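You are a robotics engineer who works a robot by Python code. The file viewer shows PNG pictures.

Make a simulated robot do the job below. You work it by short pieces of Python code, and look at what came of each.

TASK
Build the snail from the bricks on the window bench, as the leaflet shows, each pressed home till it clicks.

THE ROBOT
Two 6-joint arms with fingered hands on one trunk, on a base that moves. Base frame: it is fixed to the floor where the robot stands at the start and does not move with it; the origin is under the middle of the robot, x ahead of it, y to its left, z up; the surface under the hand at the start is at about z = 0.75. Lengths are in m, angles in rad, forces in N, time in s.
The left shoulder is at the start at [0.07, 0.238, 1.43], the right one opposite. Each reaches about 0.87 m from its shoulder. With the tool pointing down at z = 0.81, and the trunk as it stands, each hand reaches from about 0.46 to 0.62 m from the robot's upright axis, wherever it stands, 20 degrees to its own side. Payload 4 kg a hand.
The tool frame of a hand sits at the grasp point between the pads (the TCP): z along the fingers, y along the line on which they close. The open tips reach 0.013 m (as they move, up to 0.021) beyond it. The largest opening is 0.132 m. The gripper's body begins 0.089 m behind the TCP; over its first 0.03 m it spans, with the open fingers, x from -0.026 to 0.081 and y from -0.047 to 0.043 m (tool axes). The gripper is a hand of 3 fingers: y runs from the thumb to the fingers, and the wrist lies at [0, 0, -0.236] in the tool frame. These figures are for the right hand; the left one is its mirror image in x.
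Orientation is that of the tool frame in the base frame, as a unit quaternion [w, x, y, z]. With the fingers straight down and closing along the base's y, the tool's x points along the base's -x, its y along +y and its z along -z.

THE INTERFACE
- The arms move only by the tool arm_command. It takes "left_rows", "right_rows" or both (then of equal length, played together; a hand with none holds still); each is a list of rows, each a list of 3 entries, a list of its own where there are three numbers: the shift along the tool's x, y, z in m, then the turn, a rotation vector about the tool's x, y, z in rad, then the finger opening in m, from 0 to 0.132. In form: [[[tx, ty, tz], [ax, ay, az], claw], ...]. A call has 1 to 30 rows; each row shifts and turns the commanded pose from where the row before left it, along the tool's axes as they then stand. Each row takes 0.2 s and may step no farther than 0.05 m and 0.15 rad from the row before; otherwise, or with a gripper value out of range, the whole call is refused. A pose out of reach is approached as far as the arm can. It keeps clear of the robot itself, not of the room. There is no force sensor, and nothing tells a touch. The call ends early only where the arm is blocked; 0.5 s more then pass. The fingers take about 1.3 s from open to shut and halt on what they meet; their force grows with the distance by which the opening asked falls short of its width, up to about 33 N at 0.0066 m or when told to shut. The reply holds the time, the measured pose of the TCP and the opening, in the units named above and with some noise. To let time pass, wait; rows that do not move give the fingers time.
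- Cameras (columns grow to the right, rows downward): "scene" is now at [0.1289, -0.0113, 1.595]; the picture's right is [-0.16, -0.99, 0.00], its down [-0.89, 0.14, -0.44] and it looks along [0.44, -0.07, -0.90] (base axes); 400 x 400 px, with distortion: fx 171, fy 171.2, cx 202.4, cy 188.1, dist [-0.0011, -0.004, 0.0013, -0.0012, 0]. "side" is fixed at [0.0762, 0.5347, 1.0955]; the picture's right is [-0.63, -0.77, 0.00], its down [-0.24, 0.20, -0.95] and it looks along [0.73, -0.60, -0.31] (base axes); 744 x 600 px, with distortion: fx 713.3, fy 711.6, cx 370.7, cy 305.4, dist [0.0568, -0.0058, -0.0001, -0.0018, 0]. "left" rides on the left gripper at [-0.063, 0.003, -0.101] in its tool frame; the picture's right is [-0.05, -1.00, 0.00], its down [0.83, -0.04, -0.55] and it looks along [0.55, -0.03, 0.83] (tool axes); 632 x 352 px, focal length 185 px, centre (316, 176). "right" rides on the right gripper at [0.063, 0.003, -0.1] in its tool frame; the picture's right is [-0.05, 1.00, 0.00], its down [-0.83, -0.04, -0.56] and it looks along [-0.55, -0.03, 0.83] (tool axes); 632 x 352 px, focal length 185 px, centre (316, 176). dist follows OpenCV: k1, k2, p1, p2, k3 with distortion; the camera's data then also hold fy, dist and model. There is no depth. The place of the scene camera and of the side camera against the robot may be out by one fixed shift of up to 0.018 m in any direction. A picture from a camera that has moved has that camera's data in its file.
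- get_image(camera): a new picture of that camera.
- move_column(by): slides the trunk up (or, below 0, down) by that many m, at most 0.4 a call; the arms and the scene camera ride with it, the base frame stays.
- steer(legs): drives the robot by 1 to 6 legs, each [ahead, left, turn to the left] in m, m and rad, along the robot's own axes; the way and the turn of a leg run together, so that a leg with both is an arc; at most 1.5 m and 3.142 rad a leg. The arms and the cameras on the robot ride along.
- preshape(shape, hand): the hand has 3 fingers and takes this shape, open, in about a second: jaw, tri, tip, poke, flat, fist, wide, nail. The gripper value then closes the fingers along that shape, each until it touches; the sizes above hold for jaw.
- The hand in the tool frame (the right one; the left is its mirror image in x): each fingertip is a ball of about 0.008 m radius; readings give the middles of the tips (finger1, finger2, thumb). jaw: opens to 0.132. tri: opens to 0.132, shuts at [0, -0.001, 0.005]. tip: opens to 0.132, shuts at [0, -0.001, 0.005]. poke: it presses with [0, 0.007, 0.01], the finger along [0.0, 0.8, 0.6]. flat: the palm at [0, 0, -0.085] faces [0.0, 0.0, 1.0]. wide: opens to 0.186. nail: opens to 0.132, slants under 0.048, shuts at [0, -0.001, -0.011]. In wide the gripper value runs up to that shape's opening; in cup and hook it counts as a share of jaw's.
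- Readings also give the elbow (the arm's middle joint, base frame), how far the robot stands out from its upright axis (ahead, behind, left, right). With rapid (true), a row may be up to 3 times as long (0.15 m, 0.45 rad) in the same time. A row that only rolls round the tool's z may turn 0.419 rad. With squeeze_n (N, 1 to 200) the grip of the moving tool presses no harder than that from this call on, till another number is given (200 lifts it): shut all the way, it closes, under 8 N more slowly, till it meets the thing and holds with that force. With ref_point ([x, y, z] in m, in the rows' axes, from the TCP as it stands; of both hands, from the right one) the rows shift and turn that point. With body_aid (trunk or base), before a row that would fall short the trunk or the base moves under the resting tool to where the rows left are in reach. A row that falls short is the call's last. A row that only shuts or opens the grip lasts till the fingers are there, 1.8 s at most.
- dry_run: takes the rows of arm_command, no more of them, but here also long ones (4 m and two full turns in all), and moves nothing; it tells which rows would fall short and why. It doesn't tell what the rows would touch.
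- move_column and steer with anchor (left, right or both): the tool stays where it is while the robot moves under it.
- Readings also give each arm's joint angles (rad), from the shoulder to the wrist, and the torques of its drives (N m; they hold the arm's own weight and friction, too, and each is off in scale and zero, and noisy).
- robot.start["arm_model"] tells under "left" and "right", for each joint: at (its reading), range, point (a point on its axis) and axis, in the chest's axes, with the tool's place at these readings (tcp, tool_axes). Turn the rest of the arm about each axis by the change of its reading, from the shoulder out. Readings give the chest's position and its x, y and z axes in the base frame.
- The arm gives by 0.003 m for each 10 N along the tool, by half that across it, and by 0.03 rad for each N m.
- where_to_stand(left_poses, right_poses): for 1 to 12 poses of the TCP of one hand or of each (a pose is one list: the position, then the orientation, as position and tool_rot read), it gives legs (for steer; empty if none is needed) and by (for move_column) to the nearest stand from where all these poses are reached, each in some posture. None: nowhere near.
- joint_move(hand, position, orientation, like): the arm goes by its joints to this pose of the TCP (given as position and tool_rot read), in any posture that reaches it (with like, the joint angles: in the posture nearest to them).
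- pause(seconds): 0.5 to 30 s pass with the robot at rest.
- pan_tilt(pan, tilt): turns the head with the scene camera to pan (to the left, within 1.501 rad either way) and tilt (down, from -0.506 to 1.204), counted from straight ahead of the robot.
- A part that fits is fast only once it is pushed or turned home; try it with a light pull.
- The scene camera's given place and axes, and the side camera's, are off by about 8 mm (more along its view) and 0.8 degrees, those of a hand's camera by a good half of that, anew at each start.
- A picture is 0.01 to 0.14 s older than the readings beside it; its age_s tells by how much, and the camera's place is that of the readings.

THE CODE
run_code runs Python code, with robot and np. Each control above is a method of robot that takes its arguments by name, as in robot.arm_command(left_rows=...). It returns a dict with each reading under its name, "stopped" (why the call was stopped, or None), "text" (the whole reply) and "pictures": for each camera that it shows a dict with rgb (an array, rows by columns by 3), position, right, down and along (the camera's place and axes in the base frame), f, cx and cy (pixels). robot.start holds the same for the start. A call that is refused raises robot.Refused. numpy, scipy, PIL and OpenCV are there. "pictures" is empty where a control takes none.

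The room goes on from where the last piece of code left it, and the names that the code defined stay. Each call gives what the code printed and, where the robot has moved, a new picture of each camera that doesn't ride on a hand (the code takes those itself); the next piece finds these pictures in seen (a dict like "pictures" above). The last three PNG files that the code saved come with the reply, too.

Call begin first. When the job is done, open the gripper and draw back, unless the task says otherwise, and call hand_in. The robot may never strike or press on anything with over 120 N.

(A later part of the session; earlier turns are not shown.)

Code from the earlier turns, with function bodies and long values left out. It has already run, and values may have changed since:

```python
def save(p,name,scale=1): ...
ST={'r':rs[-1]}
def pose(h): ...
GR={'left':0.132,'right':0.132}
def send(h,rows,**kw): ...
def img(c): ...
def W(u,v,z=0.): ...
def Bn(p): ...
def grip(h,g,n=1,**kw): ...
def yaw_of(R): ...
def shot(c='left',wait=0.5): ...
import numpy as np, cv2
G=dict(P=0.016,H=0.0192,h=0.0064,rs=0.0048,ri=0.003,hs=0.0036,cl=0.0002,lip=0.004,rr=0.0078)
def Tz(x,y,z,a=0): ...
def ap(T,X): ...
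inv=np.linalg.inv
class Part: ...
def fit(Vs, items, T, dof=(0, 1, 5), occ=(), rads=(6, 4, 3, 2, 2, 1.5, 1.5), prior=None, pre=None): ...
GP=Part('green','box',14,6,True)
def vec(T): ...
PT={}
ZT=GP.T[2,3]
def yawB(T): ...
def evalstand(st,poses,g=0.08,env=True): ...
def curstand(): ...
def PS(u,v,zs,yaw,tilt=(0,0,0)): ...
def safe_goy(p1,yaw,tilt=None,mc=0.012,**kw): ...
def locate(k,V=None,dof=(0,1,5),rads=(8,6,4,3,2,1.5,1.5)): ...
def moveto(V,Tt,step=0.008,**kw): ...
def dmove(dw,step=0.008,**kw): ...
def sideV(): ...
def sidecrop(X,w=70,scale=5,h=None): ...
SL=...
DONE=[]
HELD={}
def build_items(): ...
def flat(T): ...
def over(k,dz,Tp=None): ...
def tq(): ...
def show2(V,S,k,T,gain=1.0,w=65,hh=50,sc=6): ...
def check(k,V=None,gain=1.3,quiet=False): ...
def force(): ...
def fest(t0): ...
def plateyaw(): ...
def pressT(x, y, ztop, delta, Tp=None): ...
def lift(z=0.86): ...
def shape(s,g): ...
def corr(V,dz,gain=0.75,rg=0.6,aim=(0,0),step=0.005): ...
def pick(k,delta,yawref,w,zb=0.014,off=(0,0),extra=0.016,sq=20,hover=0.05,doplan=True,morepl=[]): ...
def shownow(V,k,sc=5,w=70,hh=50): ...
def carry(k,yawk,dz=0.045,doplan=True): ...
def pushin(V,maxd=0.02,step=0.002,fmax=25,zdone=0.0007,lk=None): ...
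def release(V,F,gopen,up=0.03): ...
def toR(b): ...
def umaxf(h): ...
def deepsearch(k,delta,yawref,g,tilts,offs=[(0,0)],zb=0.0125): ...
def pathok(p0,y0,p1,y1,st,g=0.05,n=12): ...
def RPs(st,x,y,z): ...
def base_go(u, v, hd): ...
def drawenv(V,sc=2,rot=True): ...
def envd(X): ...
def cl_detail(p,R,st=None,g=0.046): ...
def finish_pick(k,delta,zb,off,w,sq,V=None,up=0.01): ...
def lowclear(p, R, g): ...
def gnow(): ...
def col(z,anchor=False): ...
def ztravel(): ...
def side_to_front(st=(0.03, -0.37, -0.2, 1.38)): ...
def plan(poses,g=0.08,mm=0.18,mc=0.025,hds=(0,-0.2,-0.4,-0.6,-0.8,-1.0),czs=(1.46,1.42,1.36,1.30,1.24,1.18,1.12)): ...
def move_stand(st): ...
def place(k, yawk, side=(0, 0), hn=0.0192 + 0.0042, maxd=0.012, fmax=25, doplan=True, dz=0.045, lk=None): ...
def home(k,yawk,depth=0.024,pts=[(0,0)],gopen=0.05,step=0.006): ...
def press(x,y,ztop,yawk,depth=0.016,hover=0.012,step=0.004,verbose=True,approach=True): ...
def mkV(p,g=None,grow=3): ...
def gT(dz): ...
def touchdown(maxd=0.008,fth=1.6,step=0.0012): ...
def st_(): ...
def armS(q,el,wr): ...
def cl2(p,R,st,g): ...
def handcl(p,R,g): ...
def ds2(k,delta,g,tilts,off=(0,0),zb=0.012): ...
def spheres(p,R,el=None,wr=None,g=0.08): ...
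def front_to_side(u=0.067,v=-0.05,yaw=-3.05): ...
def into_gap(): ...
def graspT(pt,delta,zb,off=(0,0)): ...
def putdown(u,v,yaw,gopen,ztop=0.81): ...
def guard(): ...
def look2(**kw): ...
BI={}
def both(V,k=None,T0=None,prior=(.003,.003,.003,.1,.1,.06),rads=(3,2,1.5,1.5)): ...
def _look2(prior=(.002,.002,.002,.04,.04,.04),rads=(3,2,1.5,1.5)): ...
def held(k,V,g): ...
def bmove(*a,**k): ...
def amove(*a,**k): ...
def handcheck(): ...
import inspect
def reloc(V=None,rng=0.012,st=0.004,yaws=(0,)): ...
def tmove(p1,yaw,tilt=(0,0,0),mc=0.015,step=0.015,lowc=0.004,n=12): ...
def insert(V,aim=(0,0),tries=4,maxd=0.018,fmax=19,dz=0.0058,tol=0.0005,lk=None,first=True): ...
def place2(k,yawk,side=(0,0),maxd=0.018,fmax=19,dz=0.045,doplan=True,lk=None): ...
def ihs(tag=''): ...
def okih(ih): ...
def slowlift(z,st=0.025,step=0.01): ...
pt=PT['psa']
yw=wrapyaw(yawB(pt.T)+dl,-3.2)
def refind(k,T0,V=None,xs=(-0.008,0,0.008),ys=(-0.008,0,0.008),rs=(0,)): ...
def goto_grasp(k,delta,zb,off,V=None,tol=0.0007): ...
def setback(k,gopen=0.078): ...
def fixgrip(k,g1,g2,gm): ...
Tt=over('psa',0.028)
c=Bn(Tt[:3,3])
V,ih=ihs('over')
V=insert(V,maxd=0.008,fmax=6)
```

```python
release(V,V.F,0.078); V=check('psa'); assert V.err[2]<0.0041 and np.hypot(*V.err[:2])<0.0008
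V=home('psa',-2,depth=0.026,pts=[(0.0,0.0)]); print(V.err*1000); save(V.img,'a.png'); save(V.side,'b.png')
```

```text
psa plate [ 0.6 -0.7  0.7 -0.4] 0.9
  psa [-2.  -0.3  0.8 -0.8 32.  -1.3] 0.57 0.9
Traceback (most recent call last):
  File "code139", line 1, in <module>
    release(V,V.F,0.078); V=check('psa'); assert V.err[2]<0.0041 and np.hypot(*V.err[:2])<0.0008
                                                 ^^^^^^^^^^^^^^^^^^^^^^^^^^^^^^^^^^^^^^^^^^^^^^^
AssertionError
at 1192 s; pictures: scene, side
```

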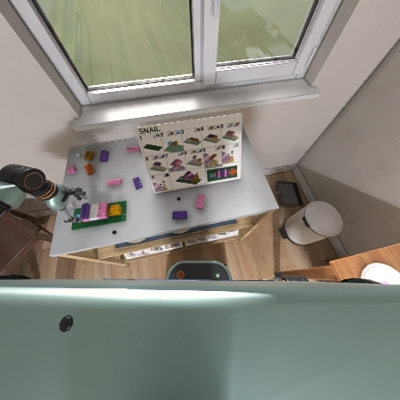

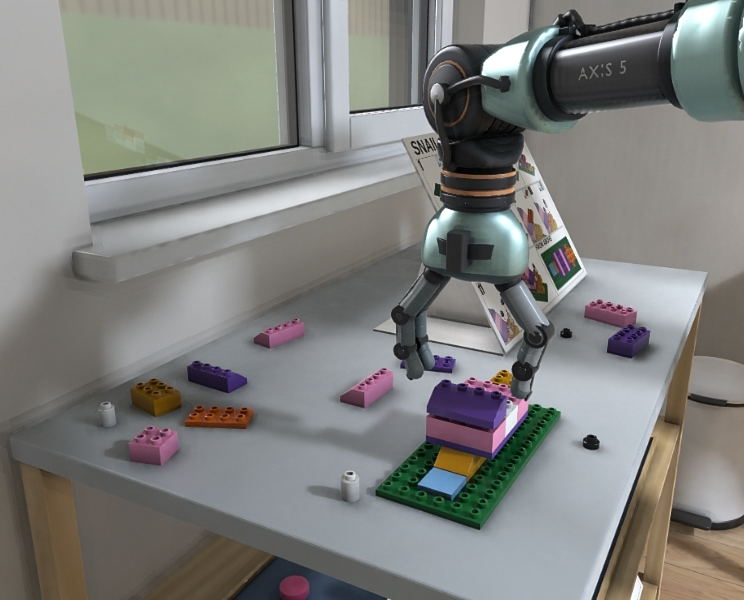

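```python
def check2(k,V=None,gain=1.3):
    V=V or mkV(shot()); pt=PT[k]
    items=[(p,t) for p,t in build_items() if p is not pt]
    Tp,info=fit([V],items,GP.T,dof=range(6),occ=[(pt,GP.T@SL[k])],rads=(4,3,2,1.5,1.5),prior=[.01,.01,.005,.01,.01,.05]); V.Tp=Tp
    d=vec(inv(GP.T)@Tp)*1000; GP.T=flat(Tp); print(k,'plate',d[[0,1,2,5]].round(1),info['inl']); res=[]
    for z0 in (0,0.002,0.0038):
        pt.T=Tp@SL[k]@Tz(0,0,z0); S,T,e=both(V,k,prior=(.002,.002,.003,.06,.06,.05)); res.append((BI['inl'],S,T,e))
    _,S,T,e=max(res,key=lambda r:r[0]); V.S=S; V.err=e; V.Tk=T; V.inl=_; pt.T=T
    V.img=show2(V,S,k,T,gain); return V
V=check2('psa'); save(V.img,'a.png')
```

```text
psa plate [-0.1 -0.   0.7  0.1] 0.9
  psa [-2.  -0.1  0.8  0.1 33.  -1.3] 0.58 0.9
  psa [-0.3 -0.1  3.6  1.2 19.6 -1.8] 0.87 0.91
  psa [-0.3 -0.1  3.6  1.3 19.5 -1.8] 0.87 0.91
at 1193 s; pictures: scene, side, a.png
```

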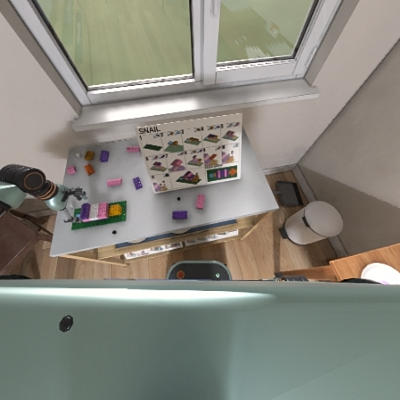

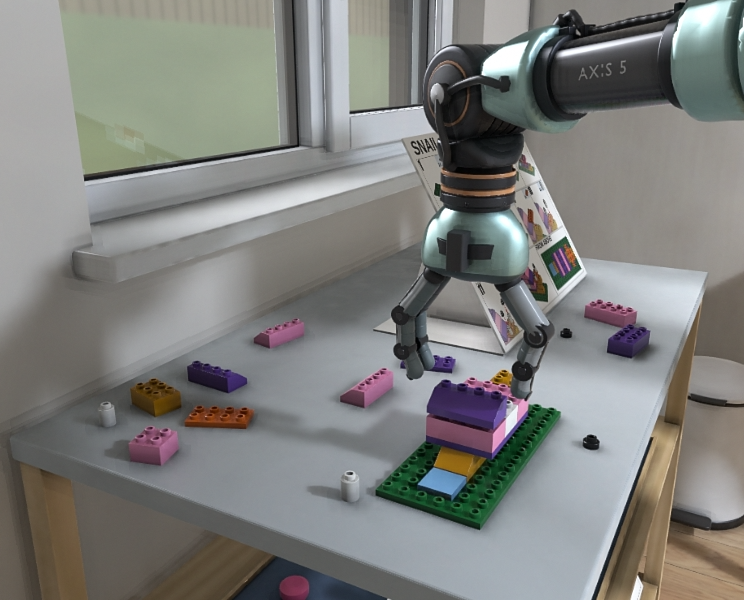

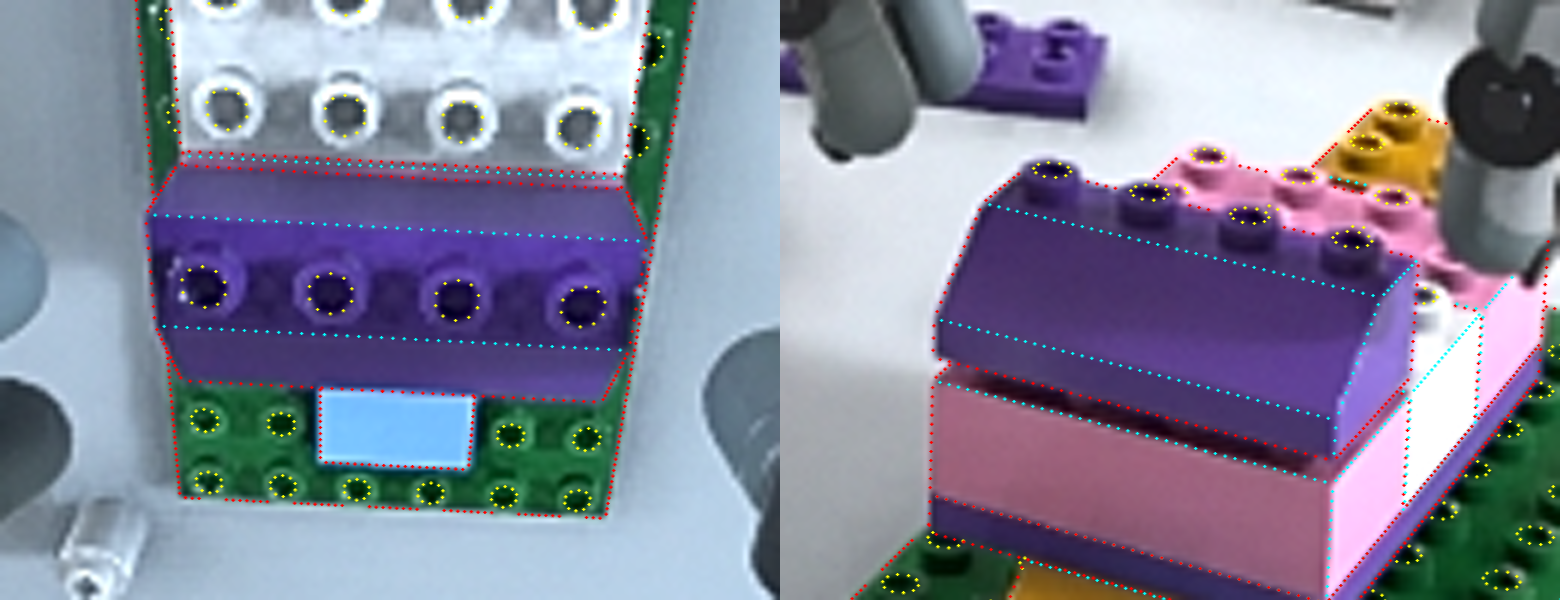

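```python
def track(k,V=None):
    V=V or mkV(shot()); pt=PT[k]; rel=inv(GP.T)@pt.T
    items=[(p,t) for p,t in build_items() if p is not pt]
    Tp,info=fit([V],items,GP.T,dof=range(6),occ=[(pt,pt.T)],rads=(4,3,2,1.5,1.5),prior=[.01,.01,.005,.01,.01,.05]); V.Tp=Tp
    V.pd=vec(inv(GP.T)@Tp)*1000; GP.T=flat(Tp); V.pinl=info['inl']; res=[]
    import io,contextlib
    for T0 in (Tp@rel,Tp@SL[k]@Tz(0,0,0.0004)):
        pt.T=T0
        with contextlib.redirect_stdout(io.StringIO()): S,T,e=both(V,k,prior=(.002,.002,.003,.08,.08,.05))
        res.append((BI['inl'],S,T,e))
    V.inl,V.S,pt.T,V.err=max(res,key=lambda r:r[0]); return V
def press2(k,x,y,yawk,fmax=32,dmax=0.03,step=0.004,hover=0.016,ztop=None,gopen=0.05,tiltmax=0.13,prep=True):
    pt=PT[k]; x=SL[k][0,3]+x; y=SL[k][1,3]+y; ztop=SL[k][2,3]+pt.h if ztop is None else ztop
    z0=max(0,(inv(GP.T)@pt.T)[2,3]-SL[k][2,3]); delta=yawk*np.pi/2+np.pi/2; yw=plateyaw()+delta
    if prep:
        p=pose('left')[0]; zc=ZT+ztop+z0+0.0042+0.0128+0.008
        if p[2]<zc: dmove([0,0,zc-p[2]])
        if ST['r']['left_shape']!='jaw': dmove([0,0,0.018]); shape('jaw',0.02)
        grip('left',0.0,squeeze_n=200)
    Tt=pressT(x,y,ztop+z0+hover,delta); safe_goy(Tt[:3,3],yw,step=0.02)
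    V=track(k); moveto(V,pressT(x,y,ztop+z0+0.007,delta,V.Tp),step=0.005); V=track(k); t0=force()[0]
    moveto(V,pressT(x,y,ztop+z0+0.001,delta,V.Tp),step=0.003); d=0
    while d<dmax:
        r=dmove([0,0,-step],0.002); d+=step; V=track(k); F=fest(t0); c=(inv(V.Tp)@V.tool)[:3,3]-[x,y,ztop+0.0128]
        print('  d%d F%.0f tool'%(round(d*1000),F),(c*1000).round(1),'part',(V.err*1000).round(1),V.inl,V.pinl)
        if r['stopped'] or F>fmax or np.abs(V.err[3:5]).max()>tiltmax or V.pinl<0.6: break
    side=sidecrop(V.tool[:3,3],55,6)
    dmove([0,0,d],0.004); dmove([0,0,hover+0.004],0.006)
    if gopen:
        grip('left',gopen); V=check2(k)
    V.side=side; return V
V=press2('psa',-0.001,0,-2,fmax=34); save(V.img,'a.png'); save(V.side,'b.png')
```

```text
d4 F-1 tool [-0.1  0.7  1.2] part [-0.1 -0.1  3.5 -3.1 17.2 -6.7] 0.78 0.83
  d8 F4 tool [-1.6  0.7 -0.9] part [  0.1  -0.    3.8 -11.3 104.4  -8.6] 0.82 0.82
  d12 F8 tool [-2.4  0.8 -2.9] part [  0.2   0.    2.4 -14.2 129.5  -8.6] 0.79 0.86
  d16 F15 tool [-2.5  0.7 -3.4] part [  0.1   0.1   2.   -3.7 129.6  -8.4] 0.78 0.86
  d20 F19 tool [-6.6  0.9 -6.7] part [ -0.1   0.1   1.7  -2.7 120.2  -3.4] 0.77 0.84
  d24 F20 tool [-10.7   1.2 -10.5] part [ -0.2   0.    0.6 -11.9  49.3   5.9] 0.72 0.85
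  d28 F24 tool [-11.1   1.3 -11.5] part [-0.5 -0.   0.7 -3.5 46.1  6.3] 0.82 0.85
  d32 F30 tool [-10.9   1.4 -12. ] part [-0.4  0.1  0.1  0.2 11.8 13. ] 0.85 0.87
psa plate [ 5.   0.1  0.5 -1. ] 0.86
  psa [-0.4  0.   0.2 -7.9 30.  -4.1] 0.85 0.9
  psa [-0.4  0.   0.3 -4.1 31.6 -4.8] 0.83 0.9
  psa [-0.4 -0.   0.3 -7.6 30.1 -4.2] 0.83 0.9
at 1227 s; pictures: scene, side, a.png, b.png
```

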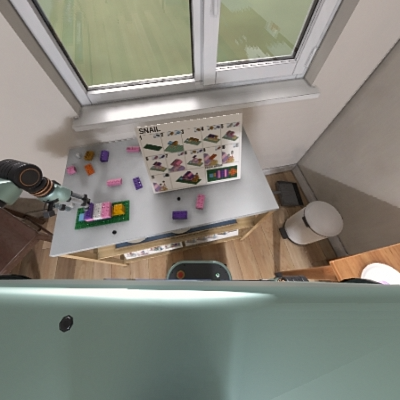

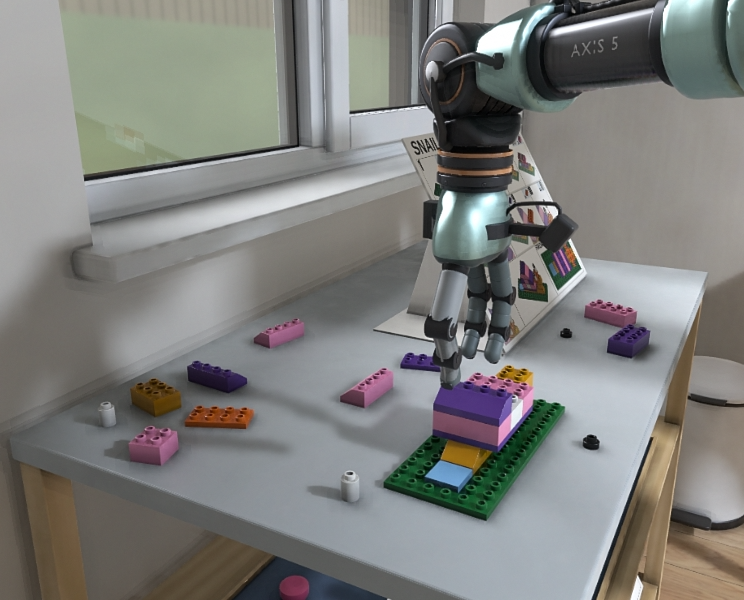

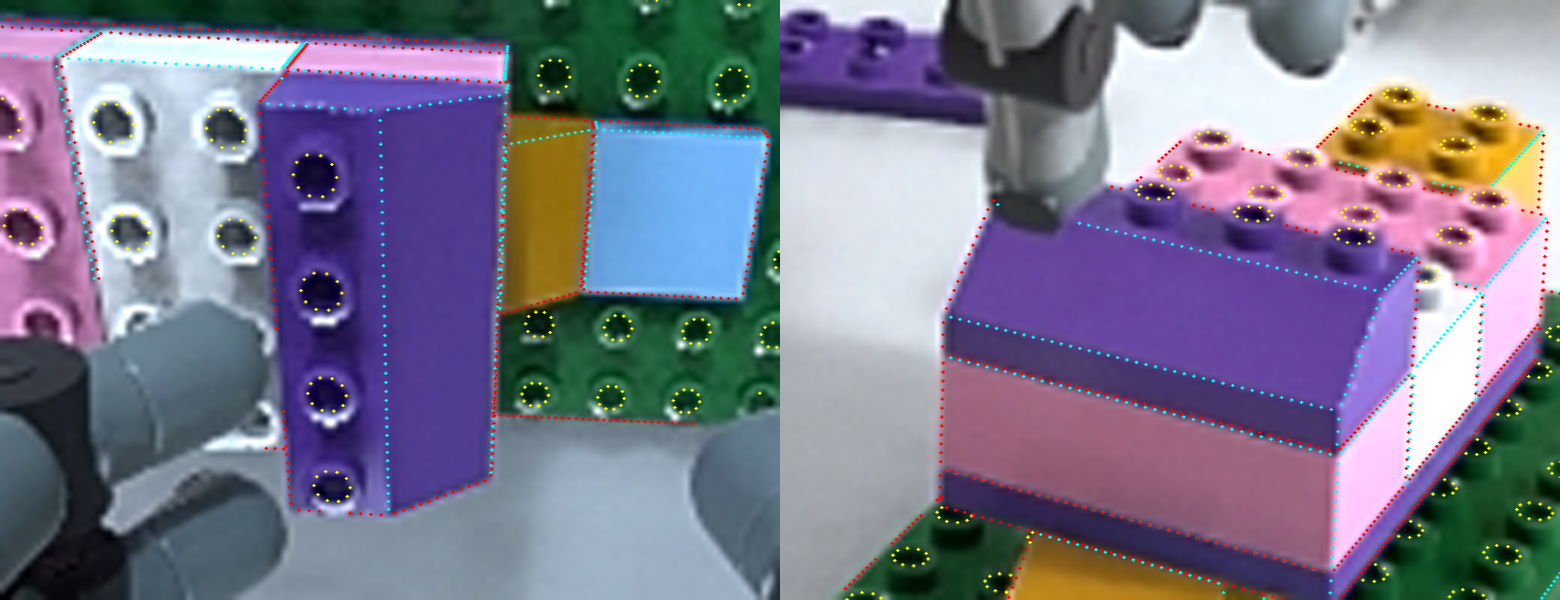

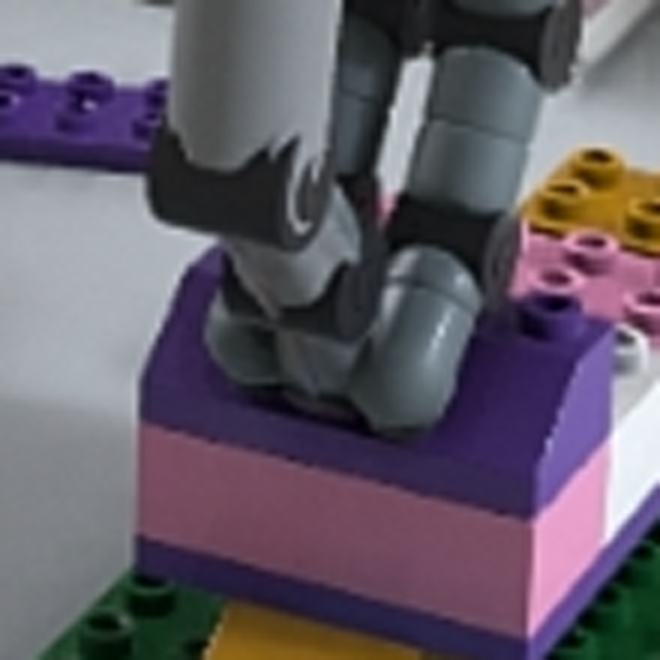

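```python
DONE.append('psa'); grip('left',0.075)
Tt=pressT(-0.032,0,0.0704+0.014,0); safe_goy(Tt[:3,3],plateyaw(),step=0.02)
V=check2('psa')
def avgside(c,w,sc,hh=None,n=6):
    return np.mean([sidecrop(c,w,sc,hh).astype(float) if hh else sidecrop(c,w,sc).astype(float) for i in range(n)],0).astype(np.uint8)
save(V.img,'a.png'); save(avgside(ap(GP.T,np.array([[-0.04,0,0.05]]))[0],60,10,45),'b.png')
```

```text
psa plate [-0.1  0.   1.2 -0. ] 0.91
  psa [-0.3 -0.   0.2 -2.7 19.7 -3.5] 0.86 0.9
  psa [-0.3 -0.1  0.3 -5.8 24.6 -2.5] 0.84 0.9
  psa [  1.3  -0.3   2.9  34.    1.6 -17.5] 0.58 0.9
at 1231 s; pictures: scene, side, a.png, b.png
```

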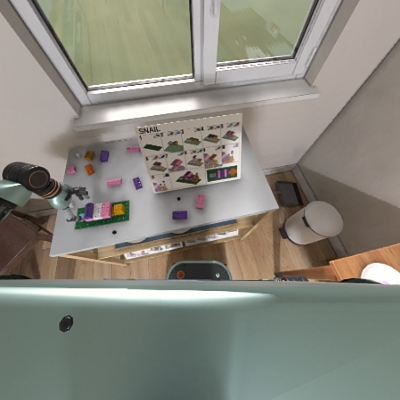

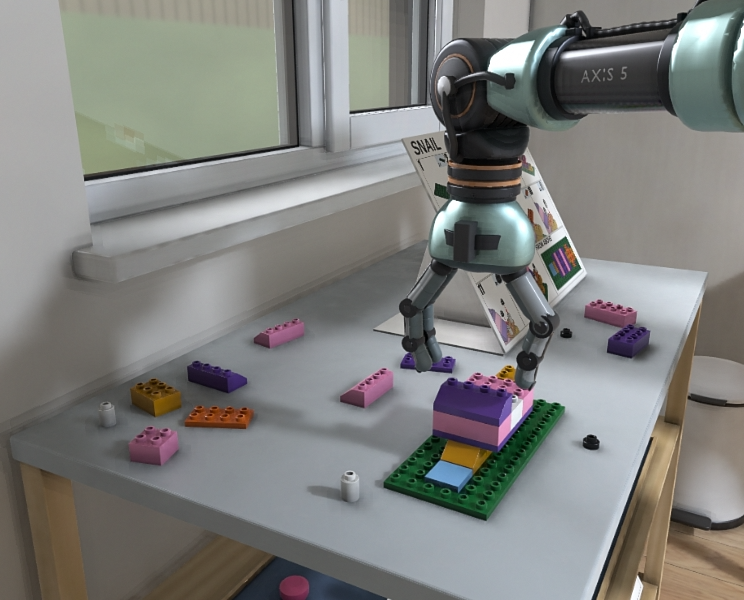

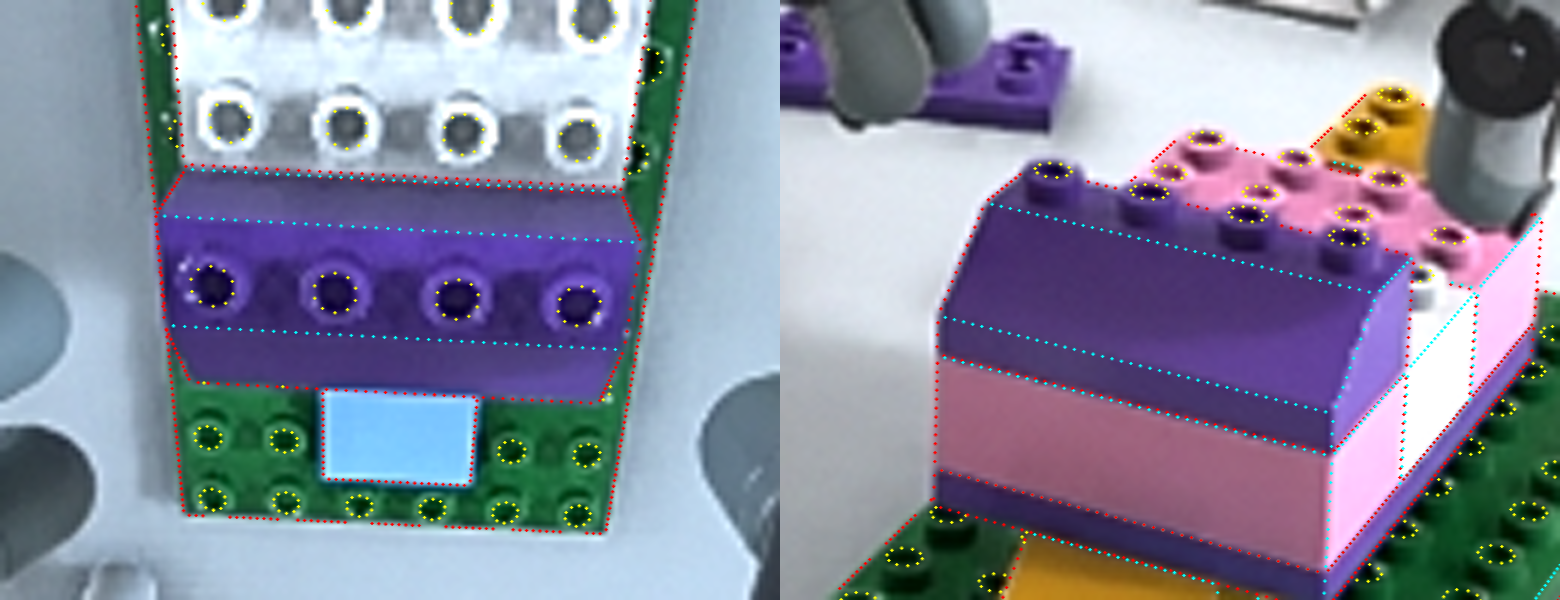

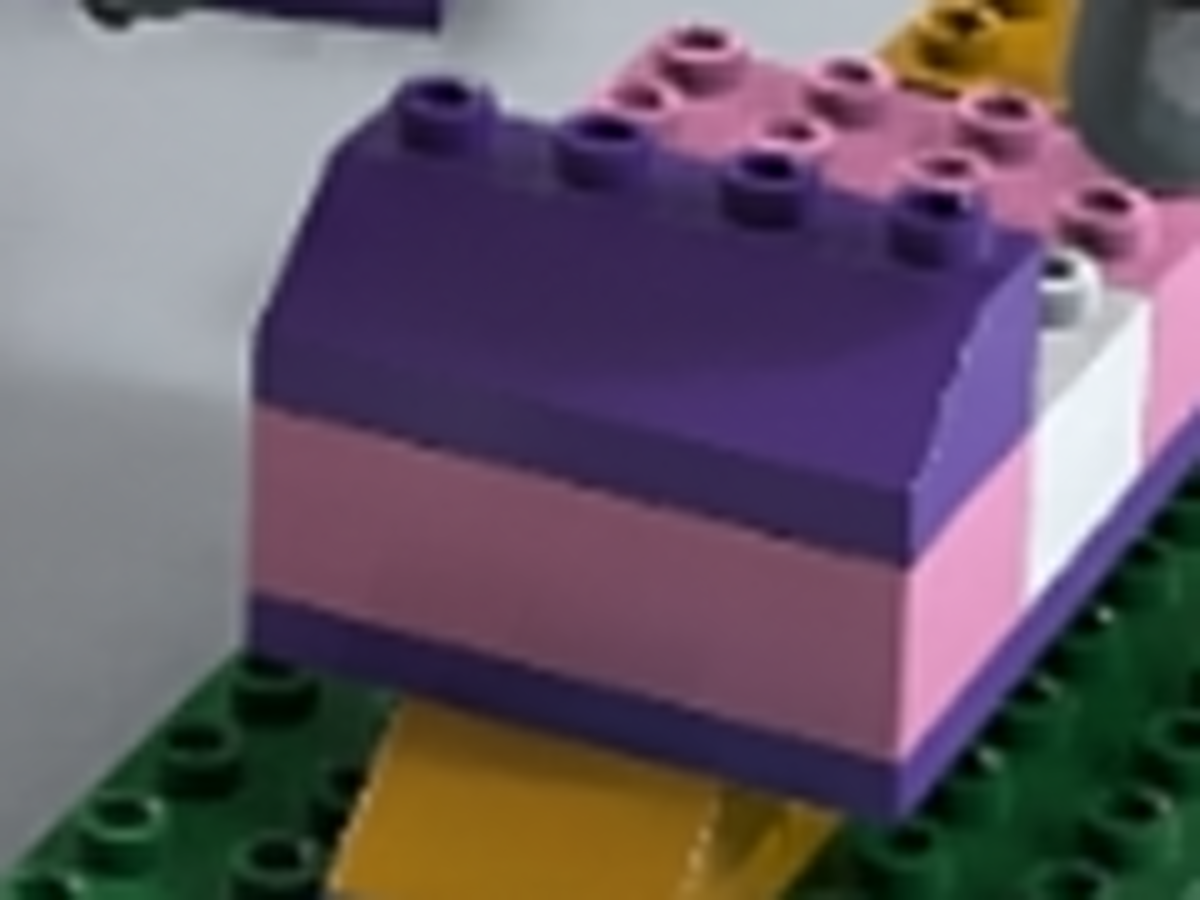

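```python
from scipy.ndimage import map_coordinates
import matplotlib; matplotlib.use('Agg'); import matplotlib.pyplot as plt
def avgimg(n=8): return np.mean([sideV().p['rgb'].astype(float) for i in range(n)],0)
def profile(S,img,P0,P1,zs):
    out=[]
    for z in zs:
        X=np.array([np.r_[np.array(P0)+(np.array(P1)-P0)*s,z] for s in np.linspace(0,1,40)]); uv=S.pj(ap(S.Tp,X))
        out.append([map_coordinates(img[:,:,c],[uv[:,1],uv[:,0]],order=3).mean() for c in range(3)])
    return np.array(out)
img=avgimg(); zs=np.arange(0.022,0.064,0.0002)
fig,ax=plt.subplots(2,1,figsize=(14,9))
for a,(P0,P1) in zip(ax,[((-0.0477,-0.025),(-0.0477,0.025)),((-0.044,-0.0317),(-0.02,-0.0317))]):
    pr=profile(V.S,img,P0,P1,zs)
    for c,cc in enumerate('rgb'): a.plot(zs*1000,pr[:,c],cc)
    for z in (25.6,32,51.2,57.6): a.axvline(z,color='k',lw=0.5)
    g=np.abs(np.gradient(pr[:,0],zs))
    for z in (0.032,0.0512):
        m=np.abs(zs-z)<0.002; print(z,(zs[m]*g[m]**2).sum()/(g[m]**2).sum()*1000)
plt.savefig('a.png')
```

```text
Traceback (most recent call last):
  File "code144", line 2, in <module>
    import matplotlib; matplotlib.use('Agg'); import matplotlib.pyplot as plt
    ^^^^^^^^^^^^^^^^^
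ModuleNotFoundError: No module named 'matplotlib'
at 1231 s; pictures: none, as the robot has not moved
```

```python
from scipy.ndimage import map_coordinates
def avgimg(n=8): return np.mean([sideV().p['rgb'].astype(float) for i in range(n)],0)
def profile(S,img,P0,P1,zs):
    out=[]
    for z in zs:
        X=np.array([np.r_[np.array(P0)+(np.array(P1)-P0)*s,z] for s in np.linspace(0,1,40)]); uv=S.pj(ap(S.Tp,X))
        out.append([map_coordinates(img[:,:,c],[uv[:,1],uv[:,0]],order=1).mean() for c in range(3)])
    return np.array(out)
def seam(S,img,P0,P1,z,show=True):
    zs=z+np.arange(-0.003,0.00301,0.00025); pr=profile(S,img,P0,P1,zs); d=pr[-1]-pr[0]; t=(pr-pr[0])@d/(d@d)
    pos=zs[-1]-np.trapezoid(t,zs) if hasattr(np,'trapezoid') else zs[-1]-np.trapz(t,zs)
    print('seam %.1f at %+.2f mm'%(z*1000,(pos-z)*1000),pr[::2].sum(1).round().astype(int).tolist() if show else '')
img=avgimg()
for P0,P1 in [((-0.0477,-0.025),(-0.0477,0.025)),((-0.044,-0.0317),(-0.034,-0.0317)),((-0.030,-0.0317),(-0.02,-0.0317))]:
    for z in (0.032,0.0512): seam(V.S,img,P0,P1,z)
seam(V.S,img,(-0.0477,-0.025),(-0.0477,0.025),0.0576)
seam(V.S,img,(-0.0477,0.02),(-0.0477,0.03),0.0256)
```

```text
seam 32.0 at +0.20 mm [136, 137, 137, 137, 138, 150, 183, 226, 256, 266, 266, 266, 268]
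seam 51.2 at +0.02 mm [299, 300, 302, 305, 303, 282, 238, 195, 177, 175, 178, 180, 182]
seam 32.0 at +0.15 mm [306, 305, 306, 314, 336, 373, 424, 479, 526, 558, 574, 579, 577]
seam 51.2 at +0.46 mm [597, 601, 604, 602, 590, 564, 525, 477, 432, 396, 376, 369, 369]
seam 32.0 at +0.19 mm [308, 306, 306, 314, 335, 373, 424, 478, 526, 559, 576, 581, 580]
seam 51.2 at +0.45 mm [604, 608, 611, 611, 602, 577, 534, 480, 430, 397, 378, 372, 373]
seam 57.6 at +0.74 mm [182, 183, 183, 183, 183, 184, 186, 192, 204, 213, 218, 219, 218]
seam 25.6 at -0.03 mm [69, 81, 85, 83, 87, 95, 105, 115, 124, 130, 134, 138, 140]
at 1231 s; pictures: none, as the robot has not moved
```

```python
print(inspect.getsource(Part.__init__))
print([k for k in PT['psa'].__dict__])
```

```text
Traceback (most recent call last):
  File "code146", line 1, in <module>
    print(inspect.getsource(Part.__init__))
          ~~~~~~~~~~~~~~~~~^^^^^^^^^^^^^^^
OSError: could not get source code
at 1231 s; pictures: none, as the robot has not moved
```

```python
pt=PT['psa']
for k,v in pt.__dict__.items():
    try: print(k,type(v).__name__,np.shape(v), v if np.size(v)<8 else '')
    except Exception as e: print(k,type(v).__name__,len(v), type(v[0]))
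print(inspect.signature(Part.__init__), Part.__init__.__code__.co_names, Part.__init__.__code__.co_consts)
```

```text
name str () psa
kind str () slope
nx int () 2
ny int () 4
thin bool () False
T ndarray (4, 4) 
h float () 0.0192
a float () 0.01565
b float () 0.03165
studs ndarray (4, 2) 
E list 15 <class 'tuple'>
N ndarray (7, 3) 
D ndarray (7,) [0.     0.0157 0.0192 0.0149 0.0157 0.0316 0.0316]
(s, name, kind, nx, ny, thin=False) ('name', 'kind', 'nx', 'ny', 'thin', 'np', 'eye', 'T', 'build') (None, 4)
at 1231 s; pictures: none, as the robot has not moved
```

```python
G['lip']=0.0071
for k,p in PT.items():
    if p.kind=='slope': p.build(); print(k,p.D.round(4))
V=check2('psa'); V=check2('psa')
lift(0.885)
print(Bn(GP.T[:3,3]),yawB(GP.T),ztravel())
pt=PT['k4c']; c=Bn(pt.T[:3,3]); yw=-1.9
for hds in [(-0.2,),(-0.4,),(-0.6,),(-0.8,)]:
    print(plan(PS(c[0],c[1],[0.765,0.82],yw),g=0.08,hds=hds))
for tl in (0,0.05,0.1):
    TILT=[tl,0,0]; Tg=graspT(pt,np.pi,0.0105); print(tl,handcl(Tg[:3,3],Tg[:3,:3],0.08),handcl(Tg[:3,3]+[0,0,0.05],Tg[:3,:3],0.08))
TILT=[0,0,0]
```

```text
psa [0.     0.0156 0.0192 0.0152 0.0156 0.0316 0.0316]
ys [0.     0.0156 0.0192 0.0152 0.0156 0.0156 0.0156]
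psb [0.     0.0156 0.0192 0.0152 0.0156 0.0316 0.0316]
ksa [0.     0.0156 0.0192 0.0152 0.0156 0.0316 0.0316]
ksb [0.     0.0156 0.0192 0.0152 0.0156 0.0316 0.0316]
Traceback (most recent call last):
  File "code148", line 4, in <module>
    V=check2('psa'); V=check2('psa')
  File "code140", line 2, in check2
    V=V or mkV(shot()); pt=PT[k]
               ~~~~^^
  File "code24", line 26, in shot
    r=rd(wait); p=img(c); p['r']=r; return p
                  ~~~^^^
TypeError: 'numpy.ndarray' object is not callable
at 1231 s; pictures: scene, side
```

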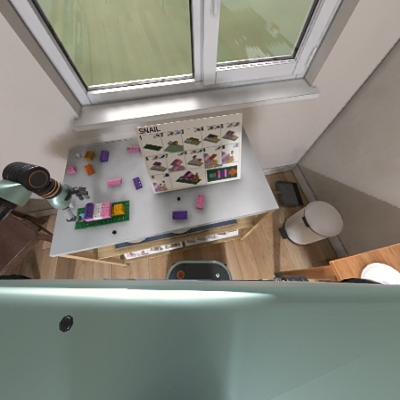

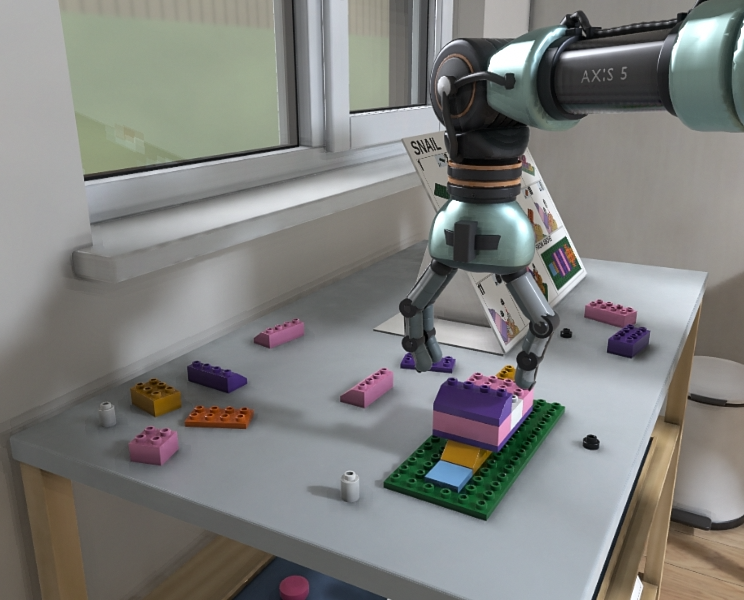

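```python
import linecache
def img(c): return robot.get_image(camera=c)['pictures'][c]
V=check2('psa')
lift(0.885)
print(Bn(GP.T[:3,3]),yawB(GP.T),ztravel())
pt=PT['k4c']; c=Bn(pt.T[:3,3]); yw=-1.9
for hds in [(-0.2,),(-0.4,),(-0.6,),(-0.8,)]:
    print(plan(PS(c[0],c[1],[0.765,0.82],yw),g=0.08,hds=hds))
for tl in (0,0.05,0.1):
    TILT=[tl,0,0]; Tg=graspT(pt,np.pi,0.0105); print(tl,handcl(Tg[:3,3],Tg[:3,:3],0.08),handcl(Tg[:3,3]+[0,0,0.05],Tg[:3,:3],0.08))
TILT=[0,0,0]
for k in ('bkb','sp4','bka'): print(k,Bn(PT[k].T[:3,3]),yawB(PT[k].T))
```

```text
psa plate [ 0.1 -0.1  1.2 -0.6] 0.91
  psa [-0.  -0.   0.1 -3.4  7.4 -3. ] 0.86 0.89
  psa [-0.  -0.   0.1 -3.   7.3 -2.9] 0.86 0.89
  psa [ 1.  -0.4  1.7 -0.3 -3.9 -3.5] 0.58 0.9
[ 0.4746 -0.1212  0.7508] -1.5693956767542314 0.8654143631794124
no full plan
None
(array([-0.1297, -0.58  , -0.4   ,  1.3037]), np.float64(0.18645901664071374), np.float64(0.025345290436807513))
(array([-0.0256, -0.54  , -0.6   ,  1.36  ]), np.float64(0.2189582880181906), np.float64(0.025345290436807513))
(array([ 0.0109, -0.46  , -0.8   ,  1.36  ]), np.float64(0.2029865402241744), np.float64(0.025345290436807513))
0 [0.0257 0.0289 0.338  0.3849] [0.0497 0.0537 0.3308 0.3849]
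0.05 [0.0251 0.0278 0.3366 0.3829] [0.0486 0.0526 0.329  0.3829]
0.1 [0.0232 0.0267 0.3355 0.381 ] [0.0475 0.0515 0.3274 0.381 ]
bkb [ 0.4899 -0.4576  0.7508] -0.3549502070986592
sp4 [ 0.4083 -0.4534  0.7508] -0.13195000377240307
bka [ 0.385  -0.1736  0.7508] -0.3549050701095915
at 1233 s; pictures: scene, side
```

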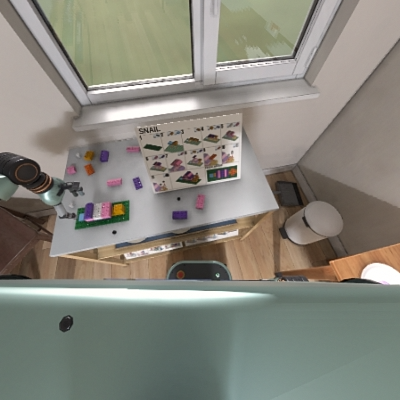

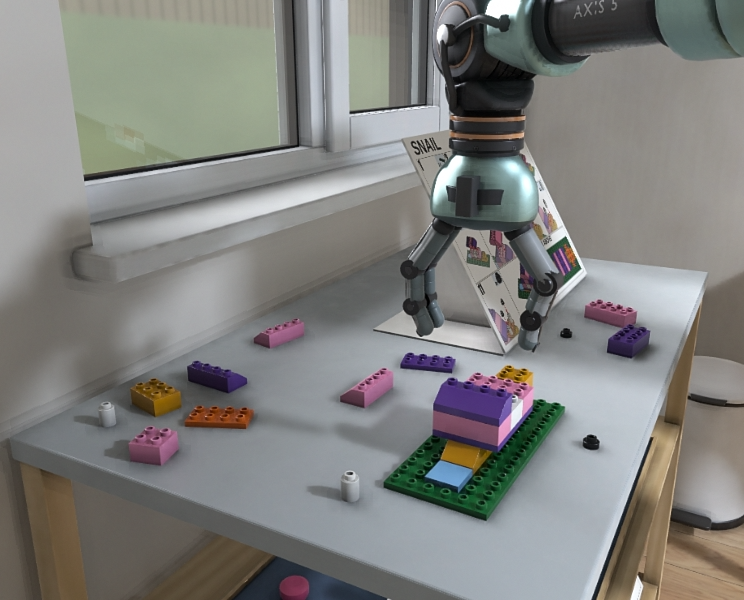

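```python
def creeplift(k,h=0.04,st=0.004):
    for i in range(int(round(h/st))):
        dmove([0,0,st],st)
        if i%3==0 or i==int(round(h/st))-1:
            V,ih=ihs('h%d'%round((i+1)*st*1000))
            if not okih(ih): raise RuntimeError('slipping')
    return V
move_stand([-0.0256,-0.54,-0.6,1.36]); grip('left',0.078)
tmove(W(0.44,-0.40,0.875),-1.9,step=0.025)
tmove(np.r_[pt.T[:2,3],0.85],-1.9,step=0.025); tmove(np.r_[pt.T[:2,3],0.815],-1.9,step=0.02)
V=locate('k4c'); V=goto_grasp('k4c',np.pi,0.0098,(0,0),V)
V=fixgrip('k4c',0.066,0.055,0.062); V=creeplift('k4c')
save(shownow(V,'k4c',sc=4,w=90,hh=60),'a.png')
```

```text
base [-0.0274 -0.5394 -0.192 ]
base [-0.0265 -0.5417 -0.587 ]
stand [-0.0265 -0.5417 -0.587   1.358 ] tcp [ 0.5308 -0.3706  0.9408]
k4c moved [-0.6 -0.1  0.   0.   0.  -1.2] 363 0.93 0.15
k4c moved [ 0.   0.   0.   0.   0.  -0.1] 363 0.93 0.15
k4c moved [ 0.7 -0.2  0.   0.   0.   1.4] 355 0.97 0.17
k4c moved [-0.9  1.4  0.   0.   0.   1.4] 348 0.93 0.22
  grasp err [-0.1  0.9  1.1  3.6  0.2 -2.8]
k4c moved [ 2.  -0.9  0.   0.   0.  -1.3] 347 0.88 0.3
  grasp err [-0.1 -0.1  0.7 -6.1 -4.3 -1.2]
k4c moved [ 0.3 -0.3  0.   0.   0.  -3.4] 295 0.83 0.3
h4 1252.1 [-1.   0.1  1.7  7.4  0.6  2.8] 0.95 0.0581 [[37.4, 5.1], [36.6, 4.9], [-38.9, 4.3]]
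h16 1254.4 [-1.1  0.1  1.8  8.5  1.6  3.8] 0.95 0.0581 [[37.4, 5.1], [36.6, 4.9], [-38.9, 4.3]]
h28 1256.6 [-1.1  0.1  1.7  9.8  1.8  4.6] 0.95 0.0581 [[37.4, 5.1], [36.6, 4.9], [-38.9, 4.3]]
h40 1259.1 [-1.1  0.2  1.7 11.7  1.   6.1] 0.95 0.0581 [[37.4, 5.1], [36.6, 4.9], [-38.9, 4.3]]
at 1259 s; pictures: scene, side, a.png
```

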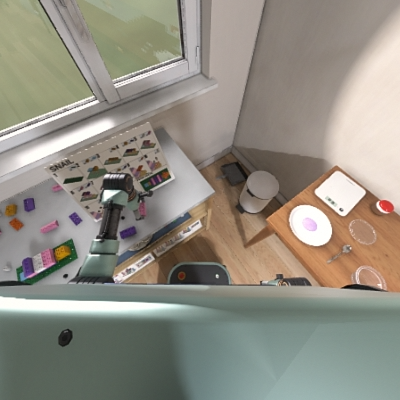

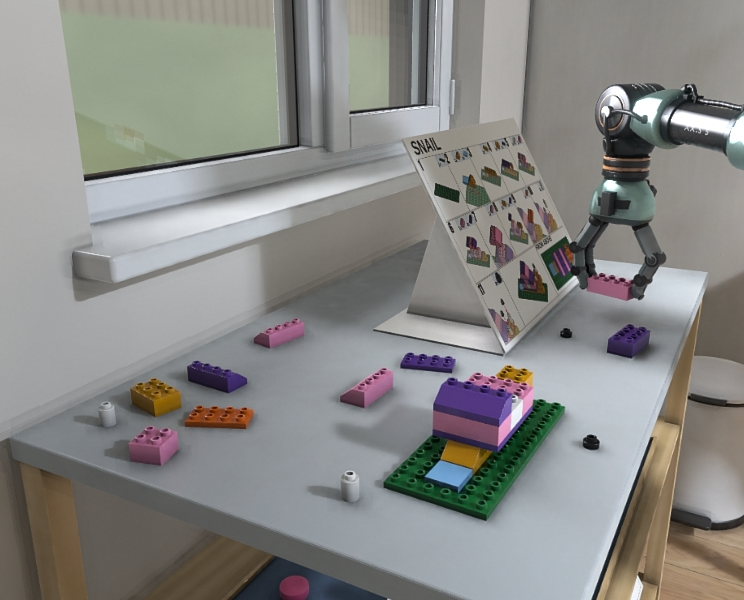

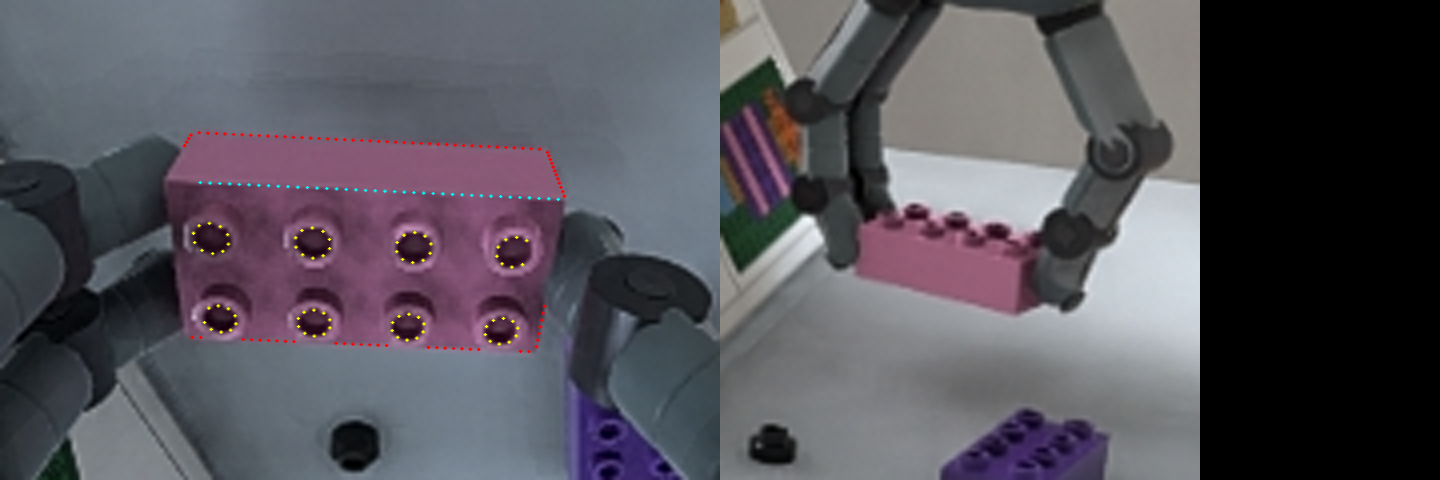

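```python
slowlift(0.85,st=0.025,step=0.007)
tmove(W(0.45,-0.40,0.875),-1.8,step=0.015); V,ih=ihs('mid'); assert okih(ih)
move_stand([0.02,-0.48,-0.2,1.36]); V,ih=ihs('stand'); assert okih(ih)
V=place2('k4c',-1,side=(1,0))
save(shownow(V,'k4c',sc=4,w=100,hh=70),'a.png'); print(V.err*1000,V.F)
```

```text
lift 1260.7 [-1.   0.1  1.7  7.7 -2.3  4.4] 0.98 0.0581 [[37.4, 5.1], [36.6, 4.9], [-38.9, 4.3]]
lift 1262.2 [-1.   0.1  1.7  9.5 -2.6  4.3] 0.97 0.0581 [[37.4, 5.1], [36.6, 4.9], [-38.9, 4.3]]
mid 1265.5 [-0.7  0.1  1.3 10.  -1.5  5.1] 0.89 0.0581 [[37.4, 5.1], [36.6, 4.9], [-38.9, 4.3]]
base [-0.0268 -0.5394 -0.195 ]
base [ 0.0222 -0.4818 -0.204 ]
stand [ 0.0222 -0.4818 -0.204   1.3574] tcp [ 0.4093 -0.1691  0.8762]
stand 1269.1 [-0.8  0.1  1.4  9.1  1.3  5.7] 0.9 0.0581 [[37.4, 5.1], [36.6, 4.9], [-38.9, 4.3]]
carry yaw -1.573 clear (0.0058, 'psa')
(array([ 0.0222, -0.482 , -0.204 ,  1.3577]), np.float64(0.4670221039088365), np.float64(0.18878966274431228))
  k4c [ 1.1 -0.4 45.9 -0.9 11.  -1.7] 0.88 0.88
  k4c [ 1.7  1.  29.4  8.6 -4.5 -3.1] 0.85 0.88
  k4c [ 2.5 -0.4 26.  -2.8 -3.5 -3.6] 0.86 0.88
  k4c [ 1.2 -0.5 11.9 -4.6 -5.7 -2.5] 0.91 0.88
  k4c [0.3 0.7 6.6 4.  0.6 7.1] 0.9 0.89
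  k4c [-0.3 -0.3  5.7 -1.2 -1.5  1.3] 0.91 0.9
  k4c [-0.1  0.1  3.7  2.2  0.3 -1.7] 0.91 0.89
    d 2 F 0.8
  k4c [-0.2  0.1  3.4  1.1 11.1 -2.4] 0.91 0.9
    d 4 F 3.3
  k4c [-0.1  0.1  3.2  0.7 13.3 -2.1] 0.9 0.89
    d 6 F 6.5
  k4c [-0.2  0.1  2.9  2.6 16.8 -1.9] 0.91 0.9
      plate [ 0.5  0.2  0.4 -1.5] inhand [ 0.4 -0.6  2.9 -6.  17.1  2.6] 0.0581
    d 9 F 12.2
  k4c [-0.2  0.1  2.6  4.  26.8 -1.9] 0.91 0.9
      plate [ 0.  -0.9  0.5  0.6] inhand [ 0.3 -0.8  3.6 -6.5 27.8  2.7] 0.0581
    d 12 F 14.4
  k4c [-0.3  0.   0.8  4.6 52.5 -3.6] 0.9 0.89
      plate [-0.6  0.7  0.1 -0.2] inhand [-0.  -0.9  4.7 -7.5 52.7  1.2] 0.0581
    d 15 F 15.0
  k4c [-0.2  0.   0.5  1.2 35.7 -3.4] 0.88 0.89
      plate [ 1.4 -0.5  0.3 -1.7] inhand [ -0.2  -0.8   7.  -10.7  36.6   1.9] 0.0578
    d 18 F 14.0
[-0.1857  0.014   0.5091  1.1839 35.6502 -3.3708] 14.007596702853512
at 1287 s; pictures: scene, side, a.png
```

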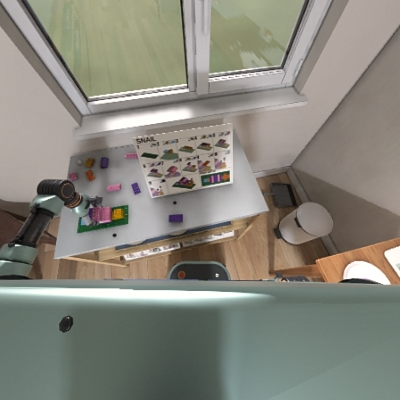

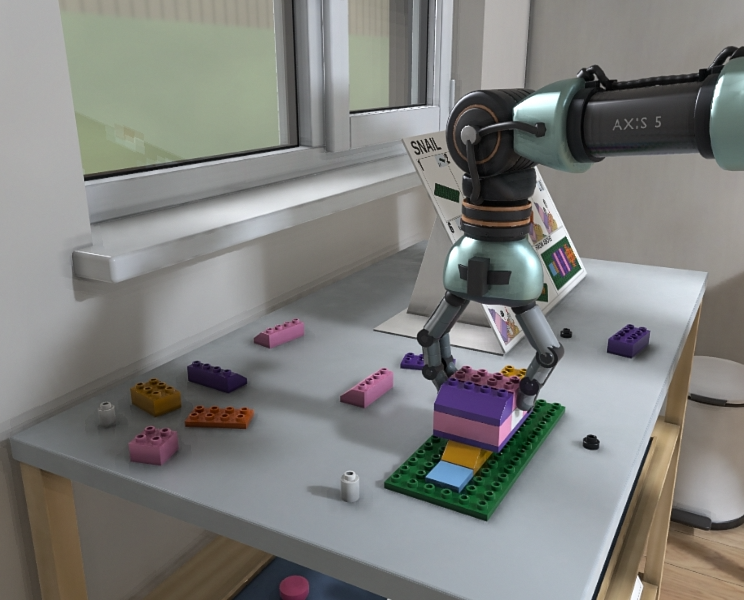

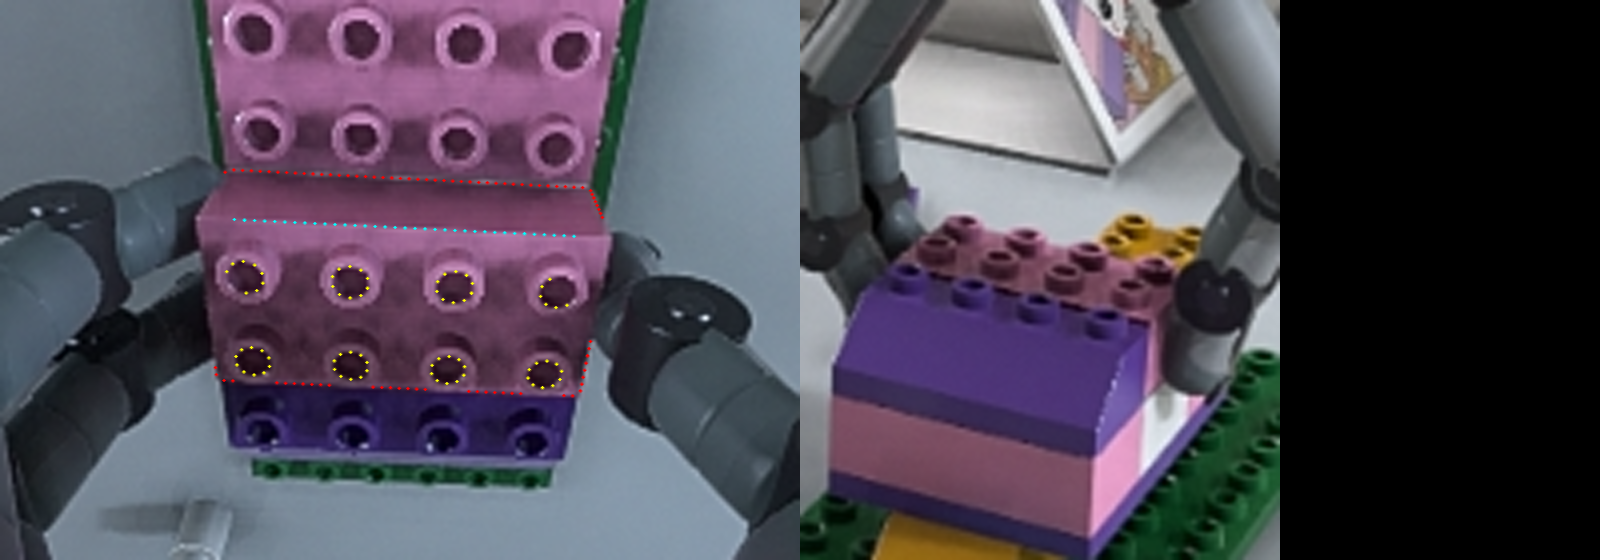

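```python
release(V,V.F,0.078,up=0.036); V=check2('k4c')
V=press2('k4c',-0.0005,-0.007,-1,fmax=32,gopen=0.06); DONE.append('k4c'); save(V.img,'a.png'); print(V.err*1000)
```

```text
k4c plate [-0.   0.5  0.3  2.9] 0.91
  k4c [-0.  -0.   0.5 -1.9 30.6 -1.9] 0.88 0.89
  k4c [-0.  -0.   0.5 -1.7 30.6 -1.9] 0.88 0.89
  k4c [-0.  -0.   0.5 -1.7 30.4 -1.9] 0.88 0.89
  d4 F11 tool [0.5 1.4 2. ] part [ 0.2 -0.   0.4 -0.4 23.7 -4.1] 0.82 0.82
  d8 F18 tool [0.3 2.2 1.1] part [ 0.3 -0.   0.2  2.   7.2 -2.3] 0.81 0.8
  d12 F11 tool [ 3.8  4.  -6.9] part [ 0.8  0.3 -0.2  2.1  1.4 -3.4] 0.74 0.39
k4c plate [-0.4  2.8  1.1  5.3] 0.91
  k4c [-0.1 -0.1  0.2  2.   1.4 -0.8] 0.89 0.89
  k4c [-0.1 -0.1  0.2  1.8  2.3 -1. ] 0.89 0.89
  k4c [-0.  -0.1  0.2  1.9  0.7 -0.6] 0.89 0.89
[-0.0637 -0.0618  0.1804  2.0281  1.3654 -0.8055]
at 1312 s; pictures: scene, side, a.png
```

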